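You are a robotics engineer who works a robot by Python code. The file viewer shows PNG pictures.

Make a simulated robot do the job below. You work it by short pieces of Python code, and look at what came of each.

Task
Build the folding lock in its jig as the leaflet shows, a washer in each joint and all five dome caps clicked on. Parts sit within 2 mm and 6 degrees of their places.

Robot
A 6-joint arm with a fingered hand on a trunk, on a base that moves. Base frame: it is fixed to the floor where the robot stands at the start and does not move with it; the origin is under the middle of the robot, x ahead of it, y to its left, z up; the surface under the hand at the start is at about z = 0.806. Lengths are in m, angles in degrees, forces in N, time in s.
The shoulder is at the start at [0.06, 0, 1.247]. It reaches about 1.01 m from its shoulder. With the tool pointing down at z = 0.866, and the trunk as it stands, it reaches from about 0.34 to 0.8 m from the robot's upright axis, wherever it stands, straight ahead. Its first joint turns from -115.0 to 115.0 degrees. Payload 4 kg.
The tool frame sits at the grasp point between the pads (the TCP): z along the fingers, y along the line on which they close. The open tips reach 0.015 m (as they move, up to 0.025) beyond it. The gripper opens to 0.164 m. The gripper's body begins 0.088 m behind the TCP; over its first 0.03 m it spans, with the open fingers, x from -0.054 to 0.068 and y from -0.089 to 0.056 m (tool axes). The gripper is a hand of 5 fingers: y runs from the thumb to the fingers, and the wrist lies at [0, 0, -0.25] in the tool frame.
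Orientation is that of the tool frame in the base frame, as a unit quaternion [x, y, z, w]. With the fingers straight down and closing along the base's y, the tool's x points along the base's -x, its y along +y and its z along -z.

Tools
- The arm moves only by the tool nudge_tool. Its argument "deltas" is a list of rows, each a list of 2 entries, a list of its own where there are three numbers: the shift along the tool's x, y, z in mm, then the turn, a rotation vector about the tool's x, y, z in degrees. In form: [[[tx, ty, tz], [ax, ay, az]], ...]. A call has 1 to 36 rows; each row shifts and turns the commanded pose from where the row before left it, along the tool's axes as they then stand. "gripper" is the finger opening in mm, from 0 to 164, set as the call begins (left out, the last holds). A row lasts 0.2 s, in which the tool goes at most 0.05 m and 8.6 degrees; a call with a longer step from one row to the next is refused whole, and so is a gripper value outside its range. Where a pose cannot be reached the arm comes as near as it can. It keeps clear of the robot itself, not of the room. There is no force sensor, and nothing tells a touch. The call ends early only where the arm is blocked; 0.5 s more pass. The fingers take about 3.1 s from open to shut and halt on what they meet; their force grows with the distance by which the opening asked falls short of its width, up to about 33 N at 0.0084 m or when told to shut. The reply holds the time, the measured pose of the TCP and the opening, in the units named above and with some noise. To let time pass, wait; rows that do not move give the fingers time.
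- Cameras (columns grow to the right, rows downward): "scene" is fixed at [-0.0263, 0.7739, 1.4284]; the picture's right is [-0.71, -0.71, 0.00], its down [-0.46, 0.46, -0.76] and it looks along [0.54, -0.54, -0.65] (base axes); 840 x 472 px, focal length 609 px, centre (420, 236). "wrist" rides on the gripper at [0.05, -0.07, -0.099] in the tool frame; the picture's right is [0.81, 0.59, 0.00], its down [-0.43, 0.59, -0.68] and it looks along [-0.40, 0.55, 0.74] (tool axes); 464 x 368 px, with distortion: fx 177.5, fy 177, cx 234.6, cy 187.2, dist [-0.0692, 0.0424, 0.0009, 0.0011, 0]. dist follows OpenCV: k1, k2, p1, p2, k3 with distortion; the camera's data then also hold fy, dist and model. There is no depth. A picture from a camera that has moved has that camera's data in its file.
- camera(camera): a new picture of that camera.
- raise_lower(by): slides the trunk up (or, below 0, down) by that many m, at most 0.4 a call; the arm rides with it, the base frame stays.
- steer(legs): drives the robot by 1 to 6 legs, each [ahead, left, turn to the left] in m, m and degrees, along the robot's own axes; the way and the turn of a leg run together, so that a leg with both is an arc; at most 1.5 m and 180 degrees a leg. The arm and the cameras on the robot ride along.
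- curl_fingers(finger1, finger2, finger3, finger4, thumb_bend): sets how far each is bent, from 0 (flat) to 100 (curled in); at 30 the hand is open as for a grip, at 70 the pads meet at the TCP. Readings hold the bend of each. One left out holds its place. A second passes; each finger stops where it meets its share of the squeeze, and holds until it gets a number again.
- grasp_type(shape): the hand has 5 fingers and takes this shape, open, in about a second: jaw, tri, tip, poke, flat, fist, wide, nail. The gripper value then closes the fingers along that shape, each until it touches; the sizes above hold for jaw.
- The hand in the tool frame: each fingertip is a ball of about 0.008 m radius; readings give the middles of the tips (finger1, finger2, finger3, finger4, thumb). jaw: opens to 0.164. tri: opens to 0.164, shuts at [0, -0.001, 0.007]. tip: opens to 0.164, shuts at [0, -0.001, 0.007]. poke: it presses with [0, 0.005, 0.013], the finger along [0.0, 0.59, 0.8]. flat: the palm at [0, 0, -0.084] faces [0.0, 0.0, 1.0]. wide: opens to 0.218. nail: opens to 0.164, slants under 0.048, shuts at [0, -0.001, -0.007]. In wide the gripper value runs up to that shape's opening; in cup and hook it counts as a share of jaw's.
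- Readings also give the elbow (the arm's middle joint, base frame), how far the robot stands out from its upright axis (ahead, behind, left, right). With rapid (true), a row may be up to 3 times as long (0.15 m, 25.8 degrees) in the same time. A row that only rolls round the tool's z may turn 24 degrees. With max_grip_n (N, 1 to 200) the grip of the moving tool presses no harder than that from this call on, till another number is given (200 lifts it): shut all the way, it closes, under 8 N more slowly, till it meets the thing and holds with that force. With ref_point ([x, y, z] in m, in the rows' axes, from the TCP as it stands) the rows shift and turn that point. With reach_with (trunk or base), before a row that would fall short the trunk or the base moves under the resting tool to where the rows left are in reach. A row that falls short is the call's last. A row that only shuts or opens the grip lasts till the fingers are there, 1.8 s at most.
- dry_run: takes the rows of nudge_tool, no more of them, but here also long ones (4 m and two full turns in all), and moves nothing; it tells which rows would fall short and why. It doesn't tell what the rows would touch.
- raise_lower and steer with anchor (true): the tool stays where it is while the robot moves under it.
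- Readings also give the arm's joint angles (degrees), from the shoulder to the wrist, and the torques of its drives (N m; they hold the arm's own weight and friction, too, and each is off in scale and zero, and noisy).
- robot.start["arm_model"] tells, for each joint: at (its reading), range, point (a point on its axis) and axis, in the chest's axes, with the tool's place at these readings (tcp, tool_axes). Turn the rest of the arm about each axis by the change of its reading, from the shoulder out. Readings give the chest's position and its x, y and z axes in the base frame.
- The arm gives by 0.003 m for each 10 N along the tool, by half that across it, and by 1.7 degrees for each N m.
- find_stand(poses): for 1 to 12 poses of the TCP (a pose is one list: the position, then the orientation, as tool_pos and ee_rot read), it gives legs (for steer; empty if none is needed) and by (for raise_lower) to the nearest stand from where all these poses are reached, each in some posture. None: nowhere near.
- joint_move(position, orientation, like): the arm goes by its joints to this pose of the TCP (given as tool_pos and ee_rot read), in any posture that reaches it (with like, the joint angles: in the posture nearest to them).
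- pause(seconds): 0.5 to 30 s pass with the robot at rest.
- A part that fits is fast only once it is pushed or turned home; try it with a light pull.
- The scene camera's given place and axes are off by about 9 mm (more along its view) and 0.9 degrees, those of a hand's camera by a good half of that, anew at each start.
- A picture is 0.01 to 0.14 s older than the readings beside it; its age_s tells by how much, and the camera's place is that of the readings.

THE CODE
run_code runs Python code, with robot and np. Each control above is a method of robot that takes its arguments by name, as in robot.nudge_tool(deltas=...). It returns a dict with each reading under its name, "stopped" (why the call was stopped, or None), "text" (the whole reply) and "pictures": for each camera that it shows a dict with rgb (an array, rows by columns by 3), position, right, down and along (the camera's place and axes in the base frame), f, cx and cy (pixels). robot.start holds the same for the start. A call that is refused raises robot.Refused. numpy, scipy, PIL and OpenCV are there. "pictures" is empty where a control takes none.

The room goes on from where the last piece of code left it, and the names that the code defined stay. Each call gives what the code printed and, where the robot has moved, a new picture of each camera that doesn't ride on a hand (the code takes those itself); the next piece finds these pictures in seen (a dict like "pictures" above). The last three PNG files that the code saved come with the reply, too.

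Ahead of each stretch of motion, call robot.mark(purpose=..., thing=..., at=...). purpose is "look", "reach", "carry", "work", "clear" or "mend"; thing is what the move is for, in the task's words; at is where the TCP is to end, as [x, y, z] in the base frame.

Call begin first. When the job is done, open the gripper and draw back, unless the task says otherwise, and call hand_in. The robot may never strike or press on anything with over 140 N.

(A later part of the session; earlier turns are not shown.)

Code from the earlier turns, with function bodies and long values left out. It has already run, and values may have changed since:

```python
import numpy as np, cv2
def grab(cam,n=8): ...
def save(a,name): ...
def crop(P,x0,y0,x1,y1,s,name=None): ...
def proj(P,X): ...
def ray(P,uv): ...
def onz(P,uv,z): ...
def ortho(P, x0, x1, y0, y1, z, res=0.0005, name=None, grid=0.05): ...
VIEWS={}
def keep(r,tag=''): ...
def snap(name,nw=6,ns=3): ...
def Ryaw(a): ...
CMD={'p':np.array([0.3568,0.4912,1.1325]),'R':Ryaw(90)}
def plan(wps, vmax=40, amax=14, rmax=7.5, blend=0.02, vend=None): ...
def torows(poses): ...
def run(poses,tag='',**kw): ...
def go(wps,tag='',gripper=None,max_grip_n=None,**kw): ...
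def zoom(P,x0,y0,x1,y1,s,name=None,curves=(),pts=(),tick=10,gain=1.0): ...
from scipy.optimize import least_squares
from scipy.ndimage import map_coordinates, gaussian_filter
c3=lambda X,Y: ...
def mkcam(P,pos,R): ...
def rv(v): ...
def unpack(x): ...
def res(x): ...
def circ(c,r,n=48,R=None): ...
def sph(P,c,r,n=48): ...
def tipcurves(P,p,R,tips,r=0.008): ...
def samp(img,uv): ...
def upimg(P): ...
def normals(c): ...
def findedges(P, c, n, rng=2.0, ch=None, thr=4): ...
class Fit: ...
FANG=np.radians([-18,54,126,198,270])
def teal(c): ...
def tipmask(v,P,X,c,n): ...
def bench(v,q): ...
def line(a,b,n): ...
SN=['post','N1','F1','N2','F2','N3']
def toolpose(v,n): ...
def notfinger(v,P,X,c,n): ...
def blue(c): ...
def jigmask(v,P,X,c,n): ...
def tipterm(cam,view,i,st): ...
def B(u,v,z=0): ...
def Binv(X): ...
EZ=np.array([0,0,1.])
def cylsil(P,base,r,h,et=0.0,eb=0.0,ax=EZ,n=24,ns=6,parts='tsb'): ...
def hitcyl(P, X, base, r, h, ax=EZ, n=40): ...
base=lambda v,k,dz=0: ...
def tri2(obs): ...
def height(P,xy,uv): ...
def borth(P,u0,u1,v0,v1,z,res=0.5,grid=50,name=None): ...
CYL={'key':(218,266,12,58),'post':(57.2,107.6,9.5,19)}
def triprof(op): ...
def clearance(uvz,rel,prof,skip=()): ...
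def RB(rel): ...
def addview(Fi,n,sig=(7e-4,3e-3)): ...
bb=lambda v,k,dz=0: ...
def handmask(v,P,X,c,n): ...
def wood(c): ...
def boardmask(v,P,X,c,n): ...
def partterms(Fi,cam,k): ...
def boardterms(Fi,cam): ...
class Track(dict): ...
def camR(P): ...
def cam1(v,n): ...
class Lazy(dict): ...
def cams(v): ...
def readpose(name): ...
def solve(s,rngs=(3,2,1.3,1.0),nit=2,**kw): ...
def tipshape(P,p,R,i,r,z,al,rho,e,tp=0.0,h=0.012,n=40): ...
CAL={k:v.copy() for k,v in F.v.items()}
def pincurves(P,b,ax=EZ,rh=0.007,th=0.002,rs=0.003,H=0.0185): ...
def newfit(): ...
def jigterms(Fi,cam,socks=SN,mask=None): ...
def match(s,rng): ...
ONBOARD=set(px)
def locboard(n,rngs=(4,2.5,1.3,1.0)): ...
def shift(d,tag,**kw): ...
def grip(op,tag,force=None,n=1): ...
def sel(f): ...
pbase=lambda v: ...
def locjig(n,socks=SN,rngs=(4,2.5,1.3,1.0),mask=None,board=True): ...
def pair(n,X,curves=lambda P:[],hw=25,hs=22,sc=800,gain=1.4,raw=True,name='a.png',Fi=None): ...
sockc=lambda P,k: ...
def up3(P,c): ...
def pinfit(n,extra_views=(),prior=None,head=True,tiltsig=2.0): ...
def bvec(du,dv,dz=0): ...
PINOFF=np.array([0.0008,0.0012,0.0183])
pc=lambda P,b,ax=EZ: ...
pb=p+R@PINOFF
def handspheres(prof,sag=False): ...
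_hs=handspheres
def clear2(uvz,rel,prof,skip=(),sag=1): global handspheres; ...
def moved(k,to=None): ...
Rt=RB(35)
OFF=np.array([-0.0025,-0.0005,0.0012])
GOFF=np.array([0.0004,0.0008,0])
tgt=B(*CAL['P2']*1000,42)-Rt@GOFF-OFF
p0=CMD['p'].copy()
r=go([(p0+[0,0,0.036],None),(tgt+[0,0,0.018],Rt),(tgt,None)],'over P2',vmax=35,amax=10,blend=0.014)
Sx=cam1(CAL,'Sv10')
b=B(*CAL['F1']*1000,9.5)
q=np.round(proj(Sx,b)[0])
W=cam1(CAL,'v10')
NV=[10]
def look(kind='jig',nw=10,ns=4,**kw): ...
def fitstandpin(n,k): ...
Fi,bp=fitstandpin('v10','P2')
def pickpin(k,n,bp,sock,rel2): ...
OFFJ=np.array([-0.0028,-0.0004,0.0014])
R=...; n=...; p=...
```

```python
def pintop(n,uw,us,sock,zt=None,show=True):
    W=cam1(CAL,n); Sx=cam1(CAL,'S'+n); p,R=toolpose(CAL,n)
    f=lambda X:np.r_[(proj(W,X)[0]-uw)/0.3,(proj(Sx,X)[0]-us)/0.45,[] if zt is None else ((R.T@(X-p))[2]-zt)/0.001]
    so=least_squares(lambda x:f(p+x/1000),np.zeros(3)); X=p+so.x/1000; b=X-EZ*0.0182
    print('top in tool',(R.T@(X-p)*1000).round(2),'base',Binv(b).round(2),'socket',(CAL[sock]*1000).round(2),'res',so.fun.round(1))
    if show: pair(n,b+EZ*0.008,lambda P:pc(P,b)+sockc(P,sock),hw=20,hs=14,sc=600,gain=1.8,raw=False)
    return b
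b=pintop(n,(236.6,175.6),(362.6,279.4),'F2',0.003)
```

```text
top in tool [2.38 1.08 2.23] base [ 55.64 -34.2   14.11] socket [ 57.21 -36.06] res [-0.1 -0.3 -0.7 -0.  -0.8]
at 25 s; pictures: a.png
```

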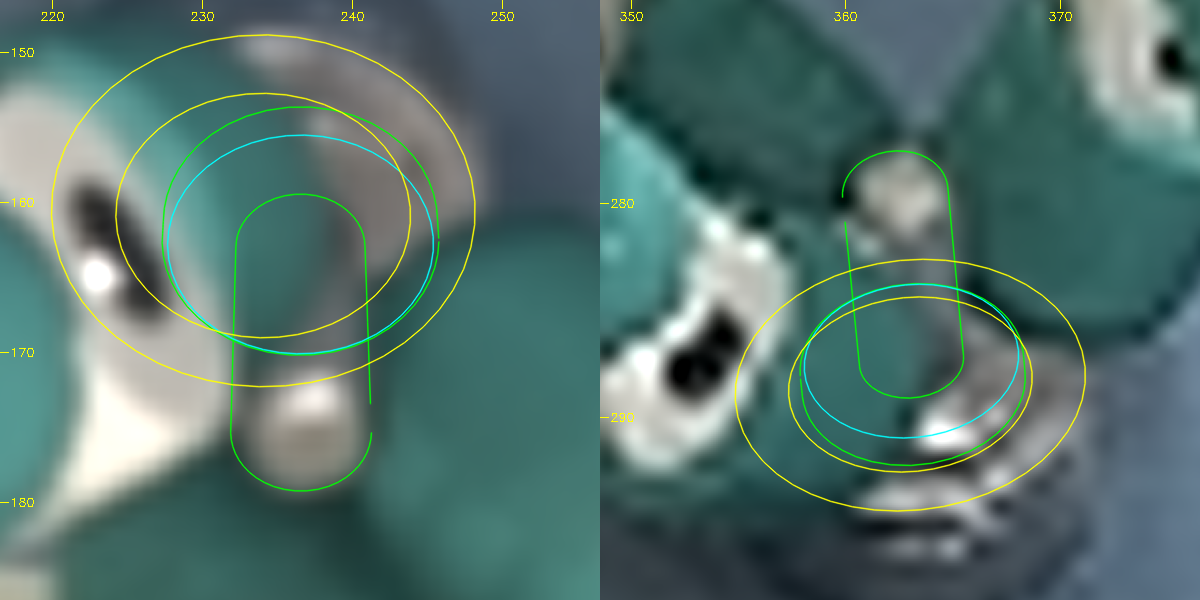

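```python
def servo(n,b,sock,zs=(13.2,),zend=9.8,tol=0.55):
    # b: base of the held pin in view n
    p,R=toolpose(CAL,n); po=R.T@(b-p); goal=CAL[sock]*1000
    for it in range(3):
        cur=Binv(p+R@po); e=goal-cur[:2]; print('base',cur.round(2),'err',e.round(2))
        if np.linalg.norm(e)<tol or it==2: break
        shift(bvec(e[0],e[1],min(0,zs[0]-cur[2])),'align '+sock,vmax=4,amax=3)
        n,Fi,p,R=look('jig',8,3,socks=[s for s in SN if s!=sock])
    p0=CMD['p'].copy(); dz=zend-cur[2]; e=e*0.6
    r=run([(p0+bvec(e[0],e[1],dz*f),CMD['R']) for f in(0.3,0.65,1)],'seat '+sock); print(r['fingertips'])
    n,Fi,p,R=look('jig',10,4,socks=[s for s in SN if s!=sock]); pb=p+R@po; print('base',Binv(pb).round(2))
    pair(n,pb+EZ*0.008,lambda P:pc(P,pb)+sockc(P,sock),hw=20,hs=14,sc=500,gain=1.8)
    return n
n=servo(n,b,'F2')
```

```text
base [ 55.64 -34.2   14.11] err [ 1.56 -1.86]
align F2 rows 2 t 25.3 stopped None cmd [0.4537 0.4031 0.838 ] err mm [-1.9  0.8  0.3] deg [-0.22  0.06 -0.2 ] open 0.0003 trunk 0.215
v14 tool [ 58.91 -38.92  33.25] -cmd [-2.45  0.13  1.26] rot [-0.29 -0.04 -0.27] vs reading [-0.6 -0.5  0.9 -1.7 -1.7  0.2] sd [0.11 0.09 0.06 0.71 0.8  1.16]
base [ 58.12 -36.43  12.8 ] err [-0.91  0.37]
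align F2 rows 1 t 25.9 stopped None cmd [0.4528 0.4031 0.838 ] err mm [-1.9 -0.   0.2] deg [-0.22  0.06 -0.2 ] open 0.0003 trunk 0.215
v15 tool [ 57.84 -39.35  33.04] -cmd [-2.35 -0.67  1.05] rot [-0.3  -0.08 -0.24] vs reading [-0.5 -0.9  1.2 -1.8 -2.4  0.1] sd [0.11 0.09 0.06 0.71 0.72 1.14]
base [ 57.07 -36.87  12.59] err [0.14 0.81]
seat F2 rows 3 t 26.7 stopped None cmd [0.4527 0.4036 0.8352] err mm [-2.2  0.1  2.6] deg [-0.11  0.03 -0.2 ] open 0.0 trunk 0.215
[[0.0907, -0.0282, 0.004], [0.007, 0.0091, 0.0082], [-0.0048, 0.0067, 0.0064], [-0.0988, -0.0325, 0.0016], [-0.0001, -0.0085, 0.0069]]
v16 tool [ 58.27 -38.37  31.43] -cmd [-2.18 -0.1   2.23] rot [-0.24 -0.09 -0.27] vs reading [ 0.2 -0.7  0.2 -2.6 -2.4 -0.4] sd [0.11 0.09 0.06 0.69 0.75 1.1 ]
base [ 57.5  -35.87  10.98]
at 27 s; pictures: scene, a.png
```

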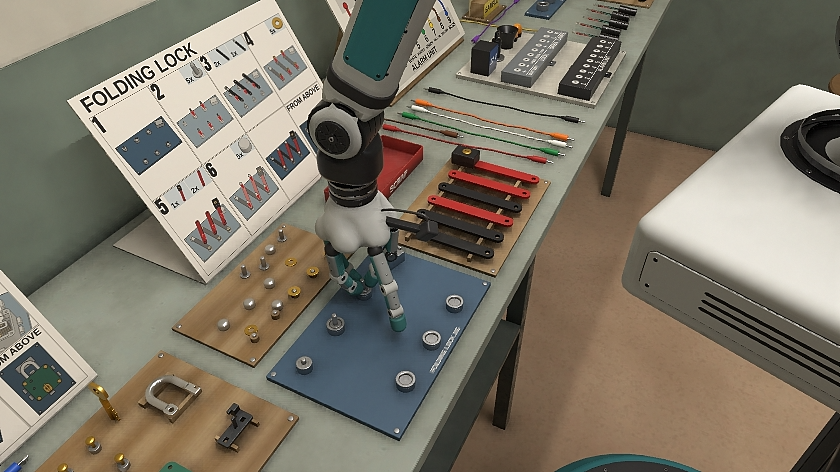

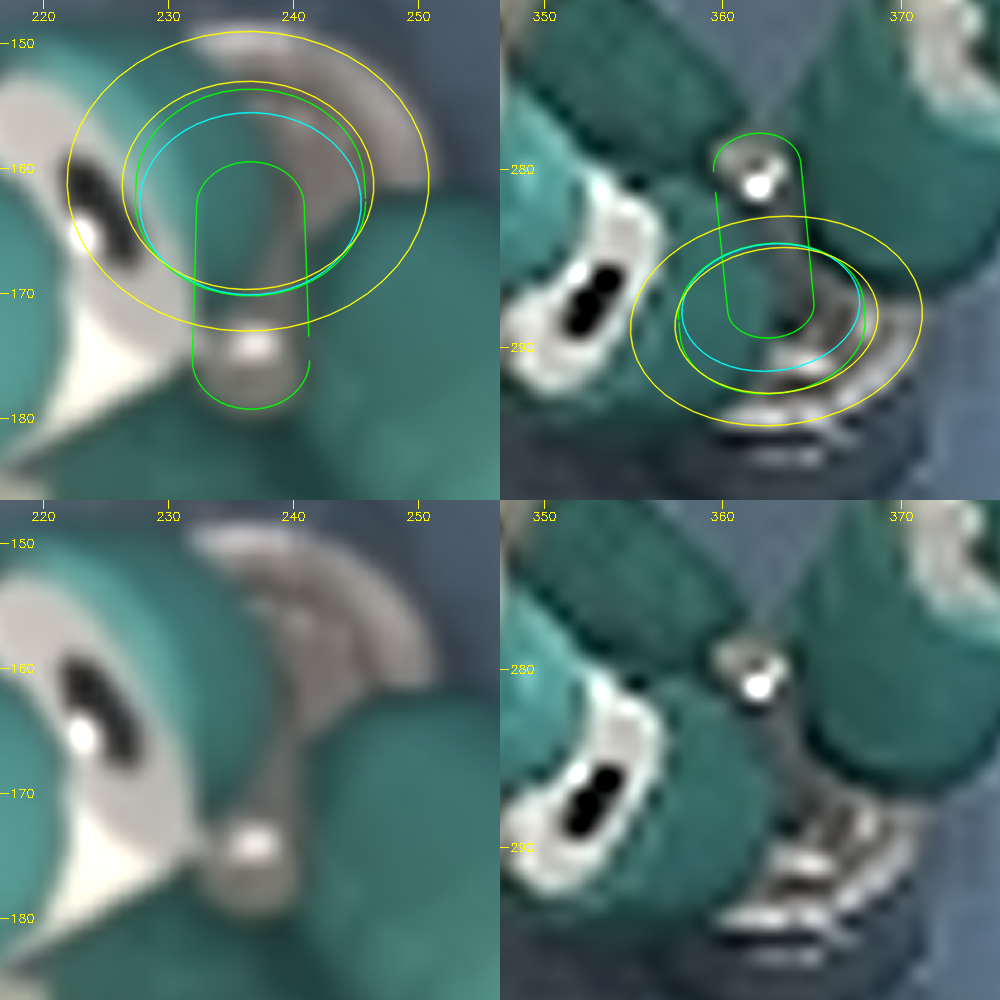

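```python
def imshift(A,Bi,q,h=12):
    x0,y0=int(q[0]-h),int(q[1]-h); a=cv2.GaussianBlur(A.astype(np.float32).mean(2),(0,0),0.9); b=cv2.GaussianBlur(Bi.astype(np.float32).mean(2),(0,0),0.9)
    yy,xx=np.mgrid[y0:y0+2*h,x0:x0+2*h]; T=a[yy,xx]
    f=lambda d:(map_coordinates(b,[yy+d[1],xx+d[0]],order=3,prefilter=False)-map_coordinates(a,[yy,xx],order=3,prefilter=False)).ravel()
    return least_squares(f,[0.01,0.01],loss='soft_l1',f_scale=4,diff_step=1e-3).x
S=cam1(CAL,'S')
for a_,b_ in(('v13','v14'),('v14','v15'),('v15','v16'),('v7','v8'),('v8','v9')):
    pa,Ra=toolpose(CAL,a_); pb_,Rb=toolpose(CAL,b_); t=np.array([0.05,-0.017,-0.085]); q=proj(S,pa+Ra@t)[0]
    print(a_,b_,'seen',imshift(VIEWS[a_]['S']['rgb'],VIEWS[b_]['S']['rgb'],q).round(2),'pnp',(proj(S,pb_+Rb@t)[0]-q).round(2),'cmd',(proj(S,pa+Ra@t+VIEWS[b_]['r']['cp']-VIEWS[a_]['r']['cp'])[0]-q).round(2))
def nextpin(prev,k,rel):
    robot.mark(purpose='clear',thing='pin in its socket',at=list(B(*CAL[prev]*1000,65)))
    r=grip(15,'release',200)
    robot.mark(purpose='reach',thing='next pin',at=list(B(*CAL[k]*1000,20)))
    Rt=RB(rel); tgt=B(*CAL[k]*1000,42)-Rt@GOFF-OFF; p0=CMD['p'].copy()
    r=go([(p0+[0,0,0.04],None),(tgt+[0,0,0.022],Rt),(tgt,None)],'over '+k,vmax=35,amax=10,blend=0.014)
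    n,Fi,p,R=look('board',8,4); Fi,bp=fitstandpin(n,k)
    Sx=cam1(CAL,'S'+n); b=B(*CAL[prev]*1000,9.5); q=np.round(proj(Sx,b)[0])
    save(np.hstack([zoom(Sx,q[0]-15,q[1]-19,q[0]+15,q[1]+11,16,gain=1.2,curves=pc(Sx,b)),zoom(Sx,q[0]-15,q[1]-19,q[0]+15,q[1]+11,16,gain=1.2),Fi.show(n,(205,125,265,185),8,gain=1.6)]),'a.png')
    return n,bp
OFF=np.array([-0.0024,-0.0008,0.0015])
n,bp=nextpin('F2','P3',12)
```

```text
v13 v14 seen [-0.71 -0.9 ] pnp [-0.86 -0.95] cmd [-0.31 -0.75]
v14 v15 seen [0.79 0.08] pnp [0.97 0.22] cmd [0.49 0.4 ]
v15 v16 seen [-0.65  1.24] pnp [-0.59  1.3 ] cmd [-0.14  1.86]
v7 v8 seen [-0.07  1.26] pnp [-0.05  0.9 ] cmd [-0.66  1.11]
v8 v9 seen [-1.22  2.43] pnp [-1.05  2.37] cmd [-0.42  3.56]
release rows 1 t 28.2 stopped None cmd [0.4527 0.4036 0.8352] err mm [-2.2 -0.2  2.3] deg [-0.22  0.06 -0.2 ] open 0.0157 trunk 0.215
over P3 rows 10 t 30.6 stopped None cmd [0.6076 0.5019 0.8465] err mm [-1.4 -0.8  0.5] deg [0.02 0.26 0.08] open 0.0148 trunk 0.215
v17 tool [236.36   6.26  41.64] -cmd [-1.77 -0.38  1.14] rot [-0.07  0.06  0.07] vs reading [-0.2 -0.1  0.5 -1.7 -1.7 -0.6] sd [0.06 0.06 0.09 0.63 1.16 0.48]
P3 [236.33   6.61] -> [236.12   7.27]
v17 head 28 mean 0.04 rms 0.16 | v17 shaft 11 mean 0.04 rms 0.62 |
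at 31 s; pictures: scene, a.png
```

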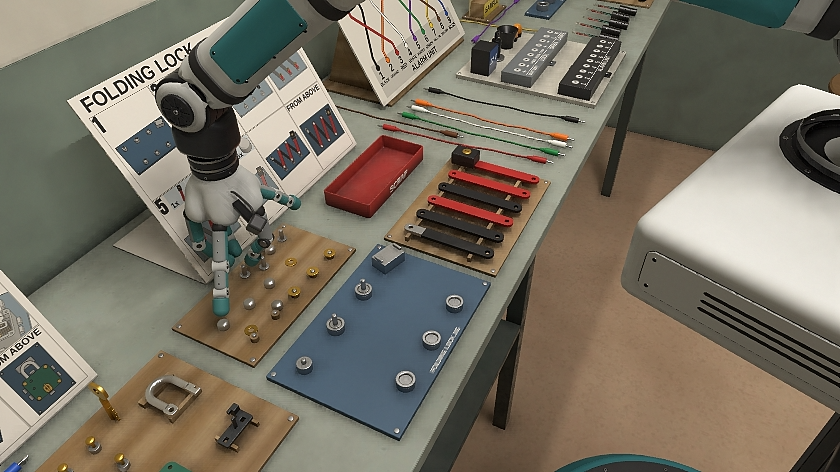

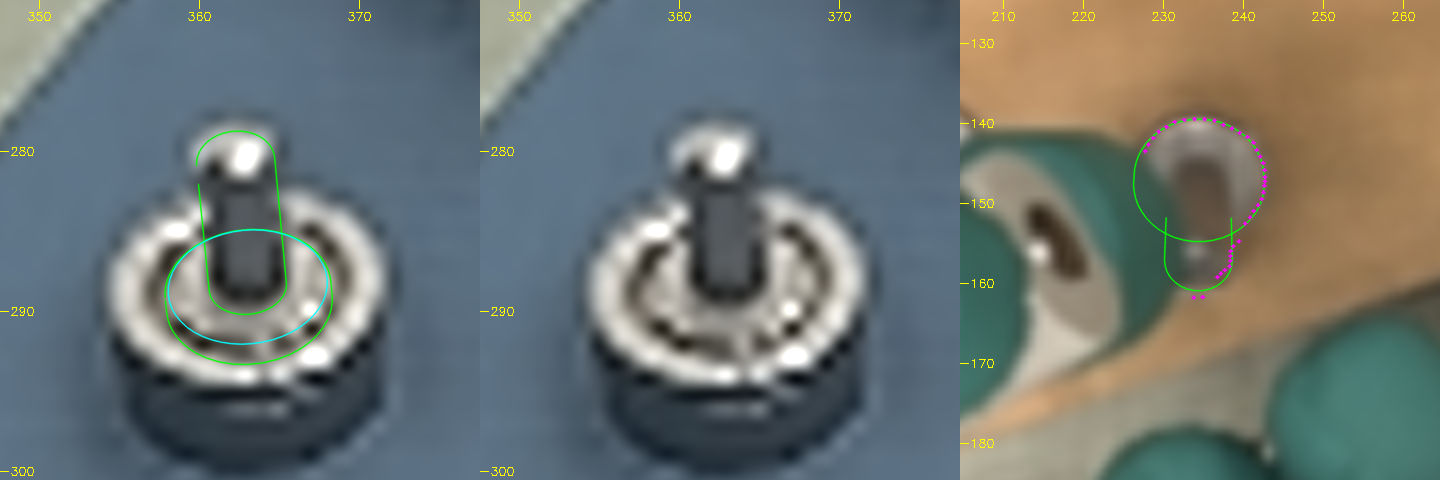

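```python
for s_,rel in(('N1',36),('N2',33),('N3',30),('N3',36)): print(s_,rel,clear2([*CAL[s_]*1000,30],rel,triprof(6),('sock'+s_,),2))
PINOFF=np.array([0.0012,0.0012,0.0205])
def pickpin(k,n,bp,sock,rel2):
    p,R=toolpose(CAL,n); tgt=bp+EZ*0.0225-R@GOFF; d=tgt-p; print('d',(d*1000).round(2))
    go([(CMD['p']+[d[0],d[1],-0.005],None),(CMD['p']+d,None)],'down '+k,vmax=12,amax=5)
    n2,Fi,p,R=look('board',4,1); e=R.T@(bp-p)*1000; print('pin in tool',e.round(2)); assert np.hypot(e[0]-.4,e[1]-.8)<1.8
    r=grip(0,'grip '+k,8); print(r['fingertips'],r['bend'])
    robot.mark(purpose='carry',thing='pin to its socket in the jig',at=list(B(*CAL[sock]*1000,30)))
    Rt=RB(rel2); tgt=B(*CAL[sock]*1000,15.5)-Rt@PINOFF-OFFJ; p0=CMD['p'].copy(); top=B(0,0,64)[2]
    r=go([([p0[0],p0[1],top],None),([tgt[0],tgt[1],top],Rt),(tgt,None)],'over '+sock,vmax=35,amax=8,blend=0.014); print(r['fingertips'],r['bend'])
    moved(k,sock)
    n4,Fi,p,R=look('jig',12,6,socks=[s for s in SN if s!=sock])
    pb=p+R@PINOFF; print(Binv(pb).round(2),(CAL[sock]*1000).round(2))
    pair(n4,pb+EZ*0.008,lambda P:pc(P,pb)+sockc(P,sock),hw=20,hs=14,sc=560,gain=1.8)
    return n4
n=pickpin('P3',n,bp,'N1',35)
```

```text
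N1 36 [(14.2, 'sockN2', 3), (34.7, 'sockN3', 3)]
N2 33 [(11.5, 'sockN3', 3), (33.8, 'sockN1', 1)]
N3 30 [(5.7, 'rackbars', 3), (34.5, 'sockN2', 1)]
N3 36 [(6.9, 'rackbars', 3), (33.3, 'sockN2', 1)]
d [ -1.03   0.14 -21.14]
down P3 rows 4 t 31.9 stopped None cmd [0.6065 0.502  0.8253] err mm [-1.1 -1.   0.7] deg [-0.04  0.16  0.08] open 0.0148 trunk 0.215
v18 tool [235.13   6.25  20.83] -cmd [-1.9  -0.91  1.47] rot [-0.04  0.05  0.07] vs reading [-0.2 -0.2  0.8 -1.3 -1.  -0.5] sd [0.04 0.06 0.08 0.58 0.98 0.43]
pin in tool [ 0.8   1.21 22.83]
grip P3 rows 1 t 33.0 stopped None cmd [0.6065 0.502  0.8253] err mm [-1.6 -1.3  0.7] deg [-0.04  0.16  0.08] open 0.0009 trunk 0.215
[[0.1113, -0.0366, -0.0094], [0.0064, 0.0083, 0.0072], [-0.0053, 0.0066, 0.007], [-0.1112, -0.0355, -0.0093], [-0.0004, -0.0086, 0.0063]] [0.0, 68.0, 69.0, 1.0, 70.0]
over N1 rows 15 t 36.4 stopped None cmd [0.2996 0.4678 0.8406] err mm [-3.4 -0.1  0.5] deg [-0.43  0.15 -0.05] open 0.0008 trunk 0.215
[[0.091, -0.0295, 0.0038], [0.0067, 0.0076, 0.0081], [-0.0058, 0.0072, 0.007], [-0.092, -0.0294, 0.0047], [-0.0004, -0.0079, 0.0068]] [26.0, 68.0, 70.0, 25.0, 70.0]
v19 tool [-67.89  71.01  35.13] -cmd [-3.07  0.25  0.53] rot [-0.44  0.02 -0.12] vs reading [ 0.2  0.3  0.3 -1.  -1.6 -0.5] sd [0.06 0.06 0.06 0.46 0.48 0.47]
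[-67.64  72.54  14.62] [-67.54  71.99]
at 36 s; pictures: scene, a.png
```

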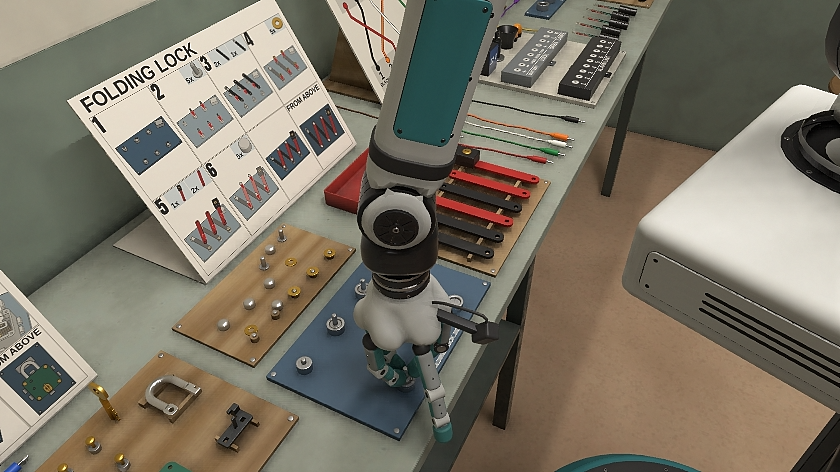

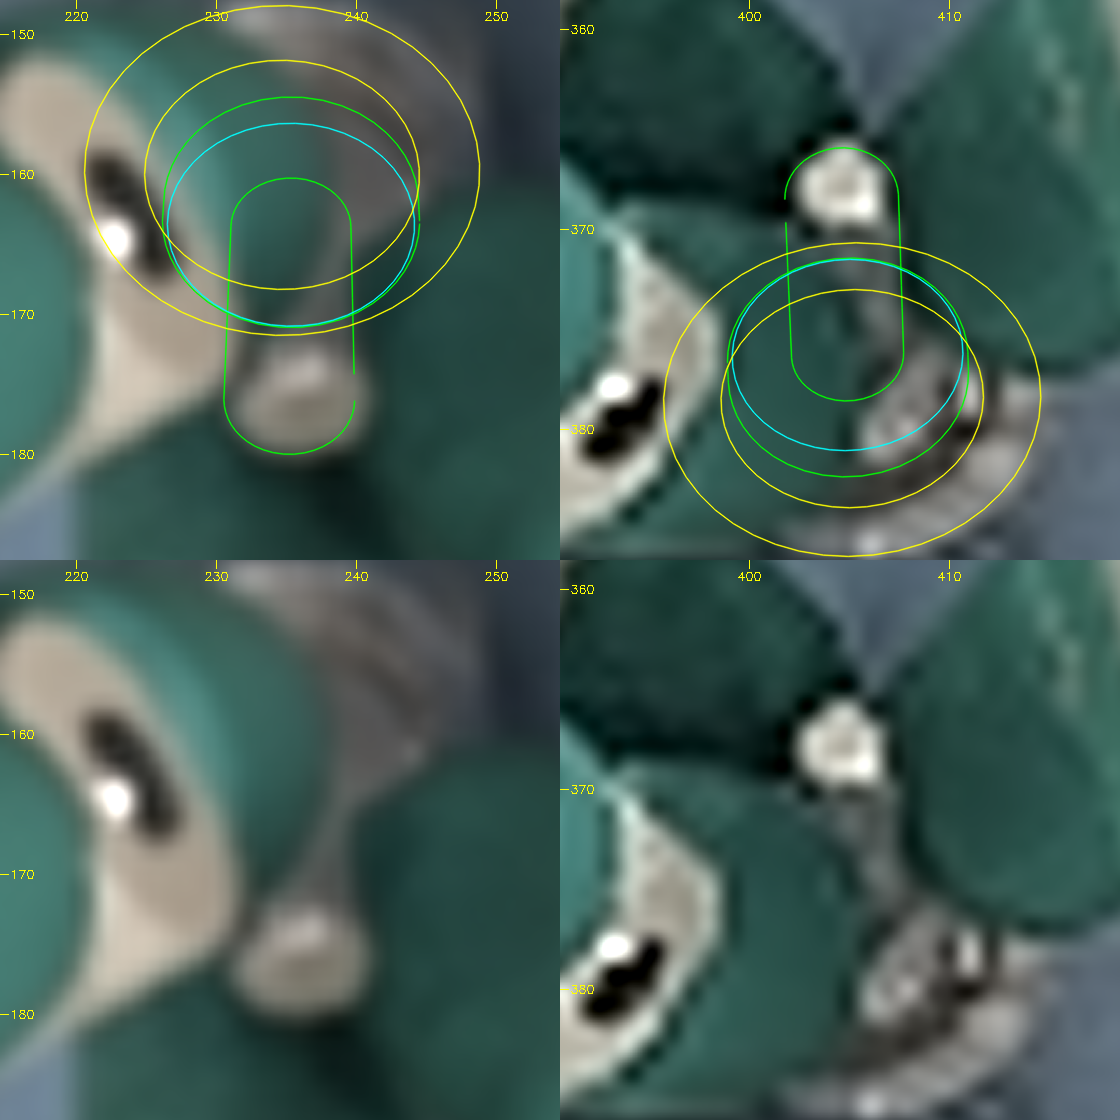

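```python
def seat(n,b,sock,zend=10.2):
    p,R=toolpose(CAL,n); po=R.T@(b-p); cur=Binv(b); e=CAL[sock]*1000-cur[:2]; p0=CMD['p'].copy(); dz=zend-cur[2]; print('err',e.round(2))
    z1=min(0,13.0-cur[2])
    r=run([(p0+bvec(e[0],e[1],z),CMD['R']) for z in(z1*0.6,z1,(z1+dz)/2,dz)],'seat '+sock); print(r['fingertips'])
    n,Fi,p,R=look('jig',10,4,socks=[s for s in SN if s!=sock]); pb=p+R@po; print('base',Binv(pb).round(2),(CAL[sock]*1000).round(2))
    pair(n,pb+EZ*0.008,lambda P:pc(P,pb)+sockc(P,sock),hw=20,hs=14,sc=450,gain=1.8)
    return n
b=pintop(n,(236.0,176.4),(404.5,367.8),'N1',0.003,show=False)
n=seat(n,b,'N1')
```

```text
top in tool [1.58 1.33 1.96] base [-67.7   73.05  14.95] socket [-67.54  71.99] res [-0.5  0.2 -0.2  1.4 -1. ]
err [ 0.17 -1.07]
seat N1 rows 4 t 37.7 stopped None cmd [0.3001 0.4669 0.8358] err mm [-1.9  0.2  2.5] deg [-0.43  0.15 -0.05] open 0.0004 trunk 0.215
[[0.091, -0.0295, 0.0038], [0.0067, 0.0076, 0.0081], [-0.0048, 0.0075, 0.0062], [-0.092, -0.0294, 0.0047], [-0.0004, -0.0079, 0.0068]]
v20 tool [-67.22  69.4   32.24] -cmd [-2.42 -0.11  2.39] rot [-0.42  0.01 -0.16] vs reading [-1.1 -0.7 -0.3 -0.1 -0.8 -0.4] sd [0.06 0.06 0.06 0.44 0.5  0.47]
base [-67.03  71.45  12.06] [-67.54  71.99]
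at 38 s; pictures: scene, a.png
```

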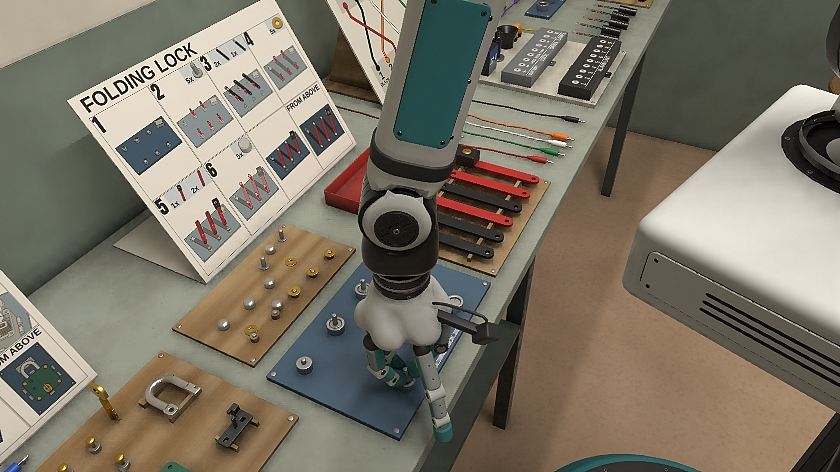

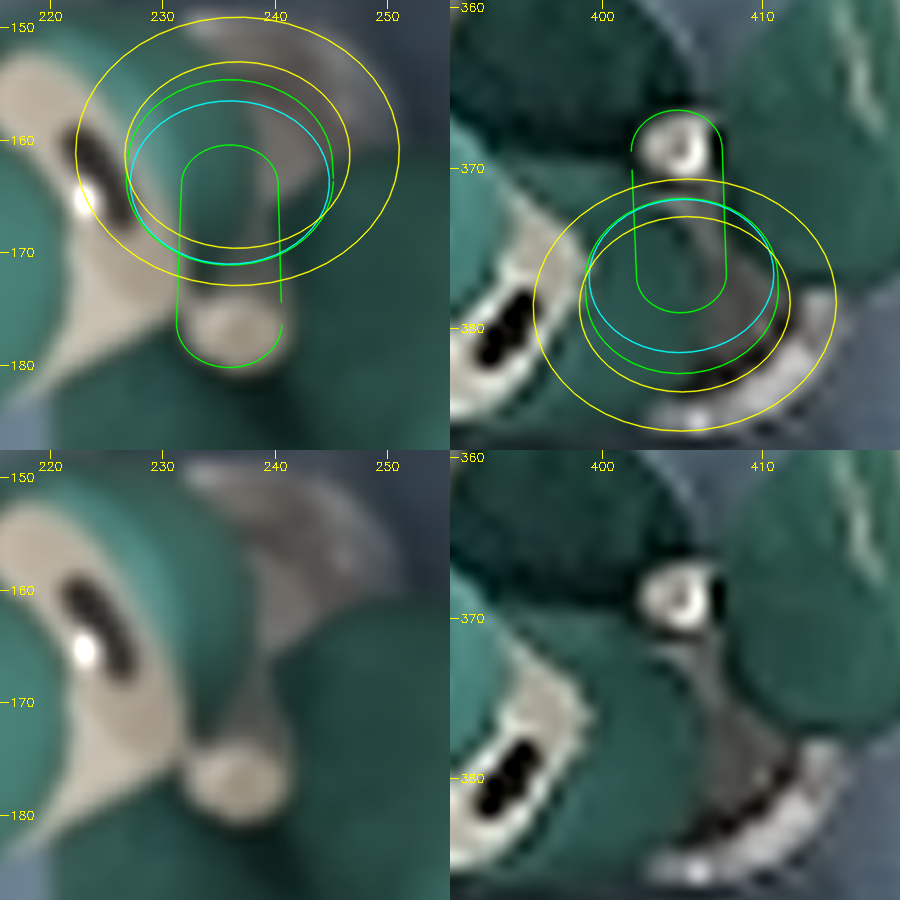

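```python
S=cam1(CAL,'S')
for s_,uv in(('F1',(333.7,314.8)),('F2',(362.3,280.0)),('N1',(404.6,368.8))):
    h=height(S,B(*CAL[s_]*1000)[:2],uv); print(s_,round((h[0]-CAL['o'][2])*1000,2),h[1])
b=pintop(n,(236.7,176.9),(404.6,368.8),'N1',0.002,show=False)
W=cam1(CAL,n); Sx=cam1(CAL,'S'+n)
def stretch(a,lo=20,hi=190): return np.clip((a.astype(float)-lo)*255/(hi-lo),0,255).astype(np.uint8)
save(np.hstack([stretch(zoom(W,228,146,256,174,24),30,110),stretch(zoom(cam1(CAL,'v16'),228,146,256,174,24),30,130),zoom(Sx,395,364,417,392,24,gain=1.8)]),'a.png')
zoom(W,0,60,200,200,7,'b.png')
```

```text
F1 28.54 0.11759774173785016
F2 28.74 0.1296970339922321
N1 31.0 0.15991265466474064
top in tool [2.09 1.61 1.43] base [-67.09  72.03  12.59] socket [-67.54  71.99] res [-0.1 -0.2 -0.4  0.1 -0.6]
at 38 s; pictures: a.png, b.png
```

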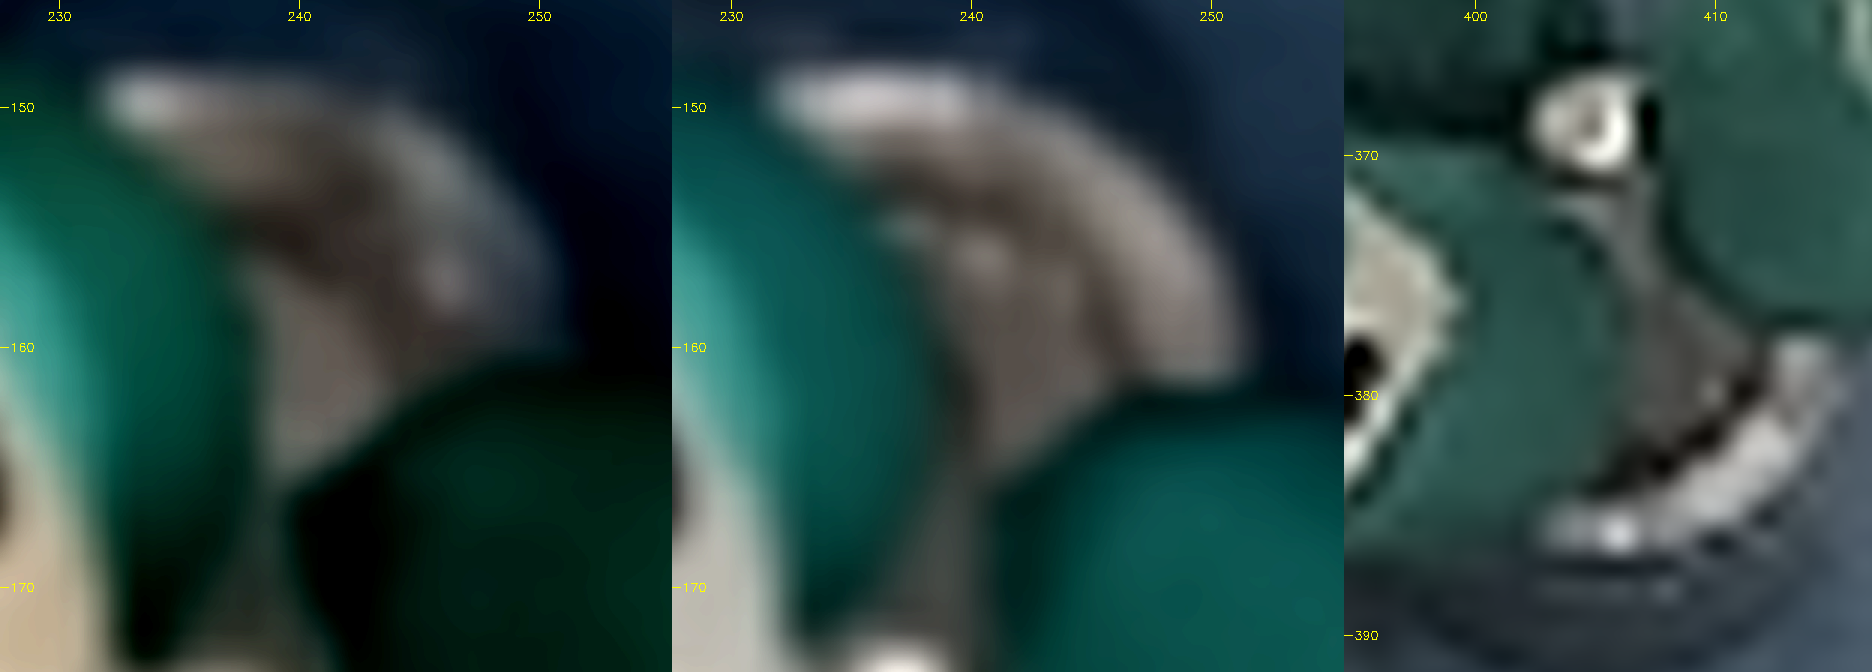

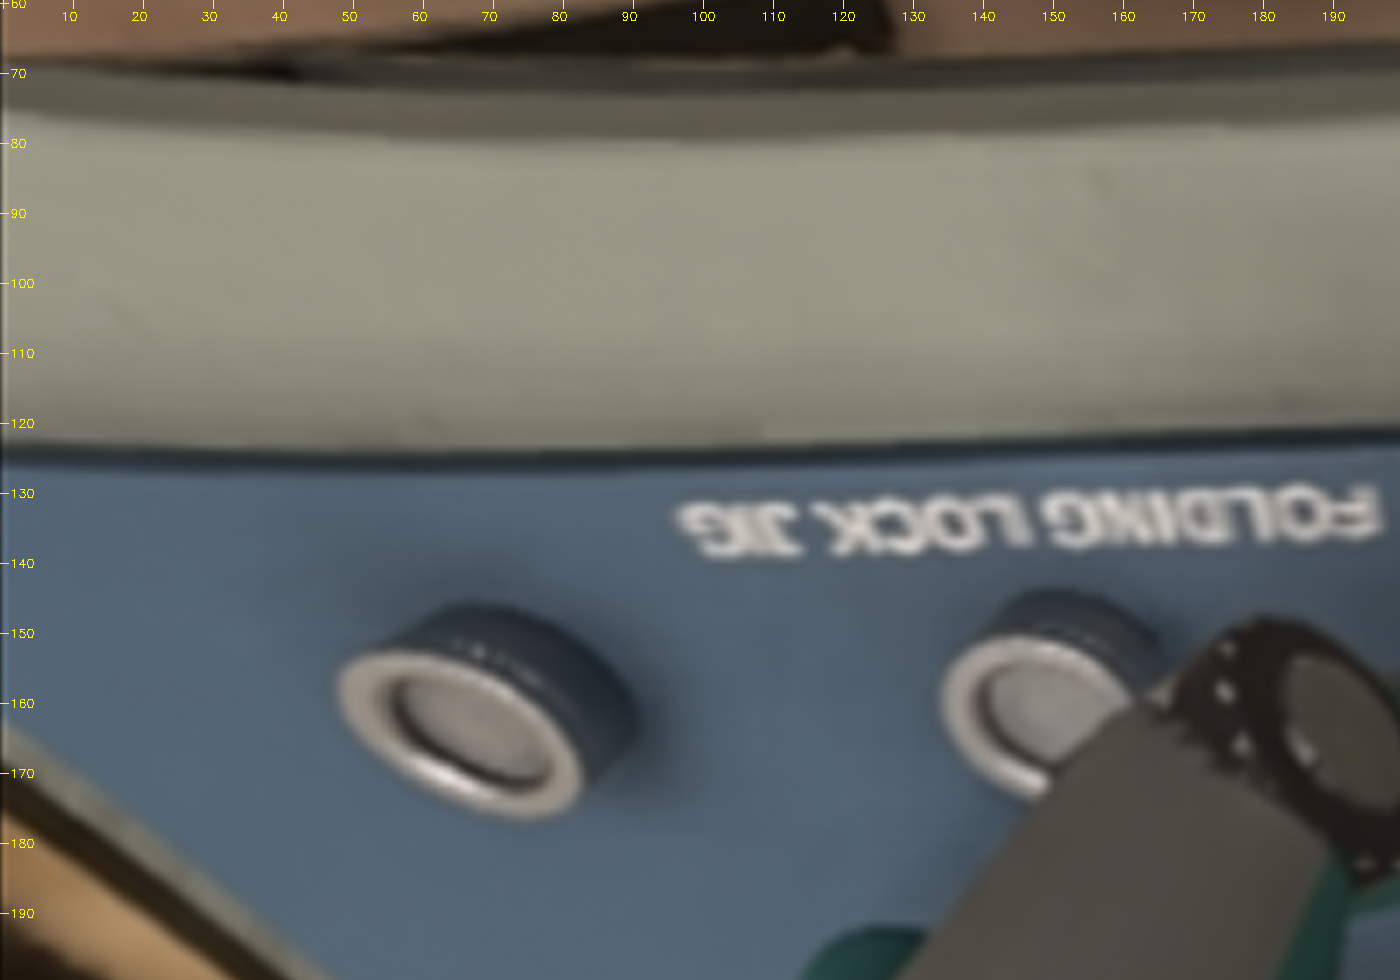

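```python
robot.mark(purpose='clear',thing='third pin',at=list(B(*CAL['N1']*1000,65)))
r=grip(15,'release',200)
n,Fi,p,R=look('jig',8,4,socks=[s for s in SN if s!='N1']); pb=B(*CAL['N1']*1000,10.2)
pair(n,pb+EZ*0.008,lambda P:pc(P,pb)+sockc(P,'N1'),hw=20,hs=14,sc=450,gain=1.8)
```

```text
release rows 1 t 39.2 stopped None cmd [0.3001 0.4669 0.8358] err mm [-1.7 -0.3  2. ] deg [-0.43  0.15 -0.05] open 0.0144 trunk 0.215
v21 tool [-67.11  69.3   31.43] -cmd [-2.28 -0.17  1.58] rot [-0.44  0.08 -0.14] vs reading [-0.2  0.1 -0.1 -0.5 -0.8 -1.1] sd [0.07 0.07 0.06 0.5  0.51 0.5 ]
at 39 s; pictures: scene, a.png
```

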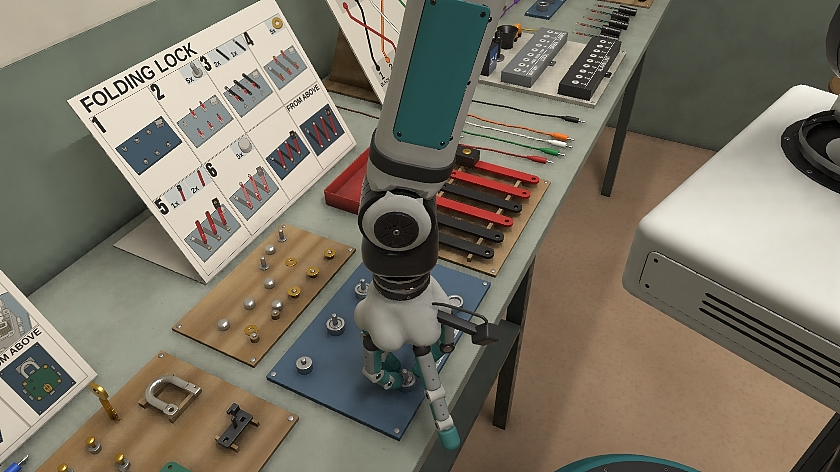

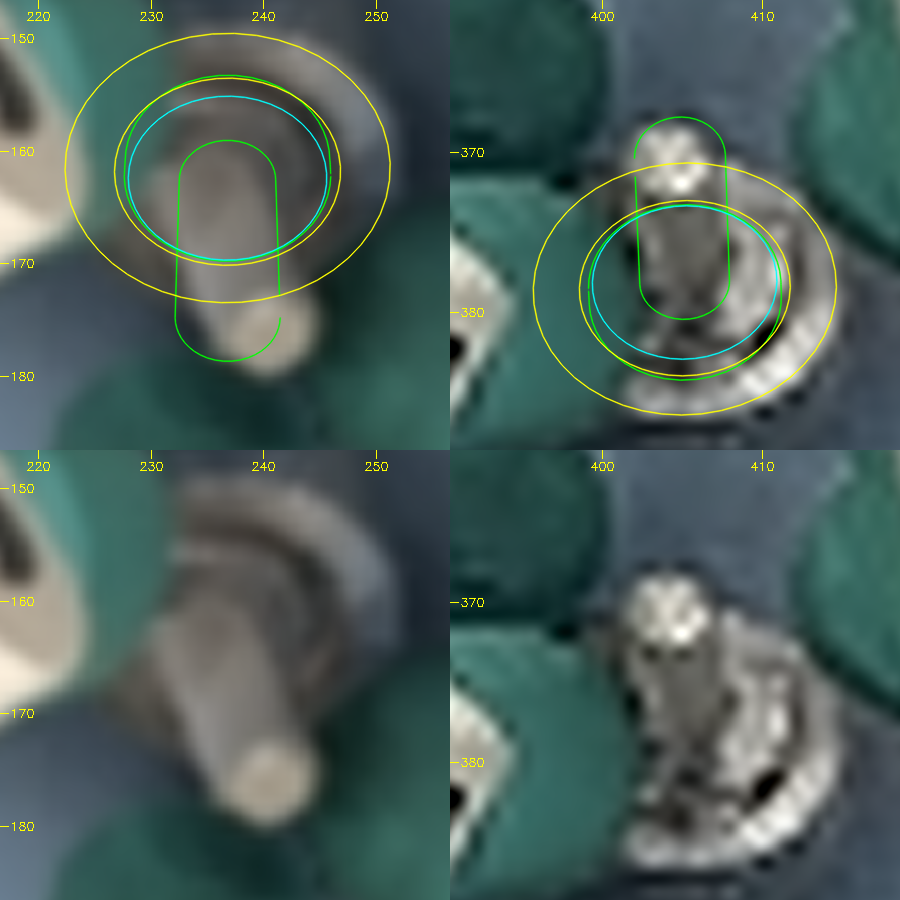

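```python
W=cam1(CAL,n); Sx=cam1(CAL,'S'+n); p,R=toolpose(CAL,n)
top=pintop(n,(240.3,175.8),(404.1,370.5),'N1',None,show=False)+EZ*0.0182; print('top',Binv(top).round(2))
out=[]
for tilt in(8,11):
    # head centre from the top and an assumed lean direction
    for az in(65,85):
        ax=bvec(np.sin(np.radians(tilt))*np.cos(np.radians(az)),np.sin(np.radians(tilt))*np.sin(np.radians(az)),np.cos(np.radians(tilt)))*1000
        b=top-ax*0.0182; print(tilt,az,Binv(b).round(2))
        out.append(np.vstack([zoom(W,222,147,254,183,14,gain=2,curves=pc(W,b,ax)),zoom(Sx,394,365,416,388,20.37,gain=1.5,curves=pc(Sx,b,ax))[:,:448]]))
save(np.hstack(out),'a.png')
```

```text
top in tool [4.91 2.07 0.94] base [-68.21  74.51  12.26] socket [-67.54  71.99] res [-0.2  0.3  0.4  0.8]
top [-68.21  74.51  30.46]
8 65 [-69.28  72.21  12.43]
8 85 [-68.43  71.99  12.43]
11 65 [-69.68  71.36  12.59]
11 85 [-68.52  71.05  12.59]
at 39 s; pictures: a.png
```

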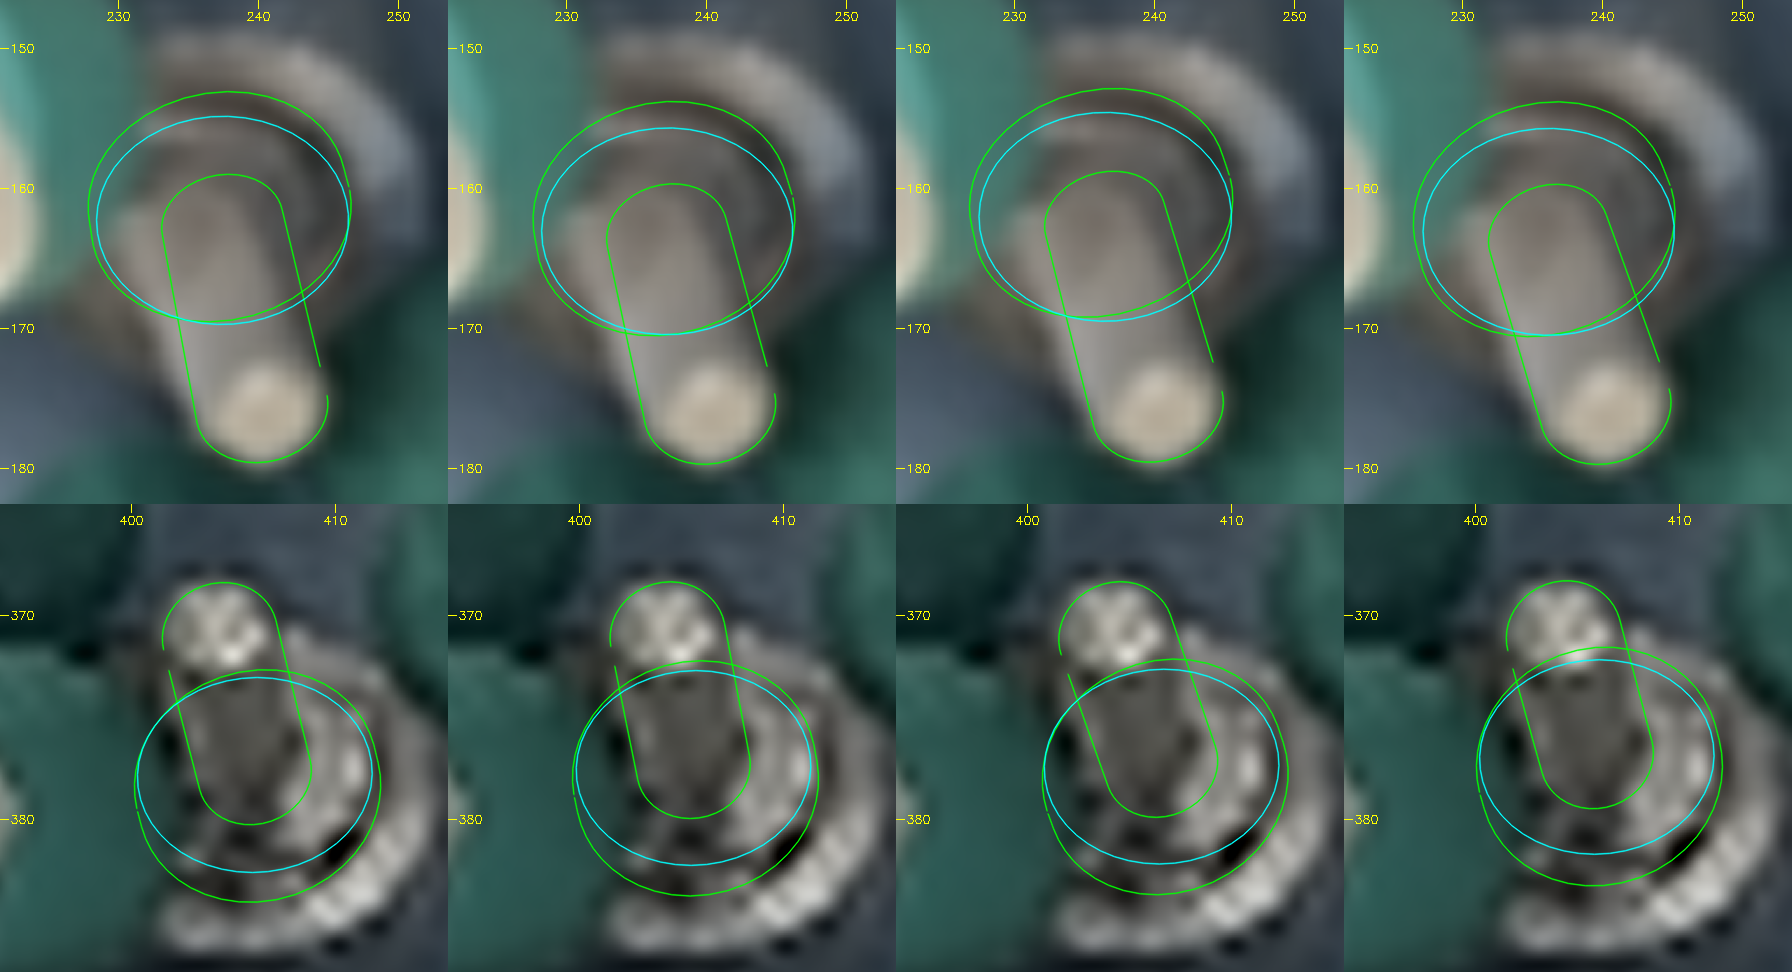

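```python
robot.mark(purpose='mend',thing='third pin, leaning on the rim of its socket',at=list(B(-68,73,31)))
p0=CMD['p'].copy()
r=run([(p0+bvec(-0.7,2.0,0),CMD['R'])],'to shaft')
r=grip(0,'regrip',6); print(r['fingertips'])
n,Fi,p,R=look('jig',8,4,socks=[s for s in SN if s!='N1']); pb=B(*CAL['N1']*1000,10.2)
pair(n,pb+EZ*0.008,lambda P:pc(P,pb)+sockc(P,'N1'),hw=20,hs=14,sc=500,gain=1.8)
```

```text
to shaft rows 1 t 39.7 stopped None cmd [0.2988 0.4685 0.8358] err mm [-1.9  0.8  1.4] deg [-0.43  0.15 -0.05] open 0.0139 trunk 0.215
regrip rows 1 t 41.0 stopped None cmd [0.2988 0.4685 0.8358] err mm [-1.9  0.7  1.3] deg [-0.43  0.15 -0.05] open 0.0028 trunk 0.215
[[0.1042, -0.0339, -0.0039], [0.0059, 0.0089, 0.0068], [-0.0058, 0.0069, 0.006], [-0.1047, -0.0338, -0.0046], [-0.0001, -0.009, 0.0073]]
v22 tool [-67.66  70.87  31.42] -cmd [-2.01 -0.53  1.57] rot [-0.22  0.23 -0.08] vs reading [ 0.2 -0.8  0.2  2.2  2.2  0.5] sd [0.06 0.07 0.06 0.61 0.5  0.49]
at 41 s; pictures: scene, a.png
```

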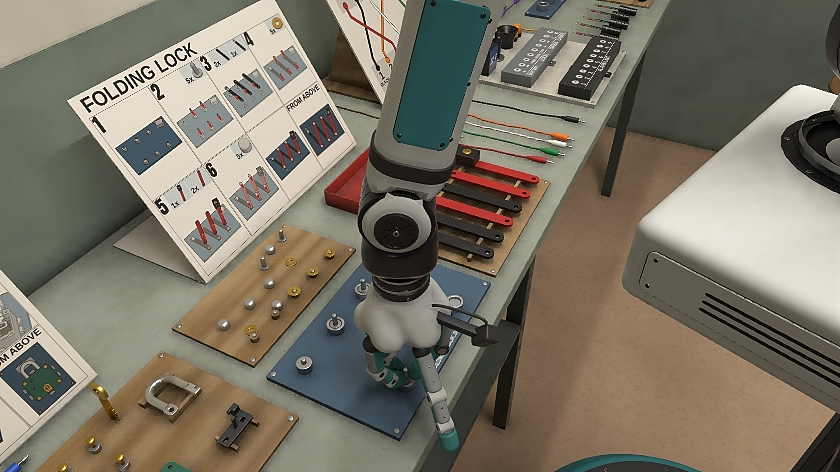

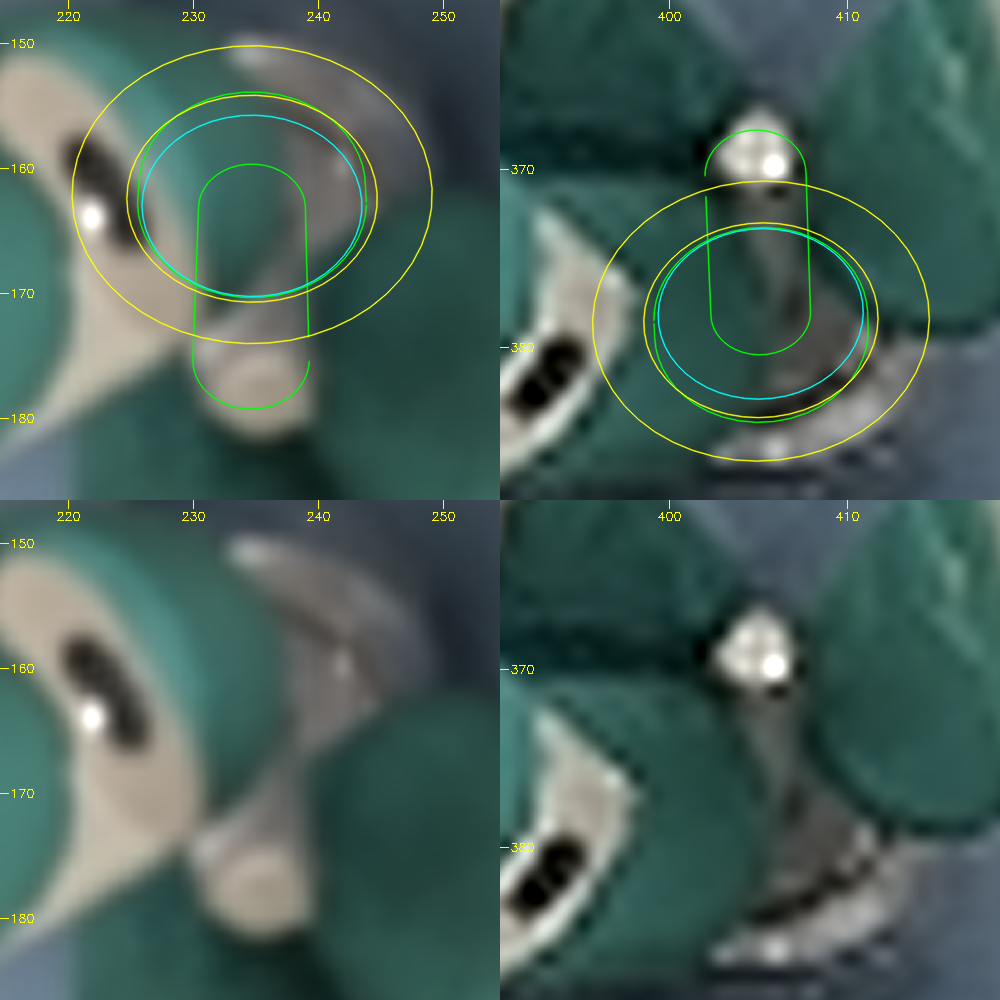

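```python
b=pintop(n,(235.3,177.9),(404.8,368.9),'N1',None,show=False); po=R.T@(b-p)
p0=CMD['p'].copy()
r=run([(p0+bvec(0.1,1.1,0.6),CMD['R']),(p0+bvec(0.1,1.1,-0.6),CMD['R']),(p0+bvec(0.1,1.1,-2.2),CMD['R'])],'slide in'); print(r['fingertips'])
n,Fi,p,R=look('jig',8,4,socks=[s for s in SN if s!='N1']); print(Binv(p+R@po).round(2))
pair(n,pb+EZ*0.008,lambda P:pc(P,pb)+sockc(P,'N1'),hw=20,hs=14,sc=500,gain=1.8)
```

```text
top in tool [ 1.5   0.72 -0.23] base [-67.93  72.52  13.44] socket [-67.54  71.99] res [-0.   0.   0.1  0.1]
slide in rows 3 t 42.1 stopped None cmd [0.2985 0.4696 0.8336] err mm [-1.2 -0.2  2.7] deg [-0.33  0.11 -0.16] open 0.0027 trunk 0.215
[[0.092, -0.0301, 0.0041], [0.0065, 0.0081, 0.0077], [-0.0048, 0.0065, 0.0053], [-0.101, -0.032, 0.001], [-0.0001, -0.009, 0.0073]]
v23 tool [-67.32  72.24  29.9 ] -cmd [-1.87 -0.21  2.25] rot [-0.2   0.15 -0.11] vs reading [ 0.4 -0.4  0.4  1.9  1.5  0.9] sd [0.06 0.07 0.06 0.6  0.53 0.49]
[-67.57  73.88  11.93]
at 42 s; pictures: scene, a.png
```

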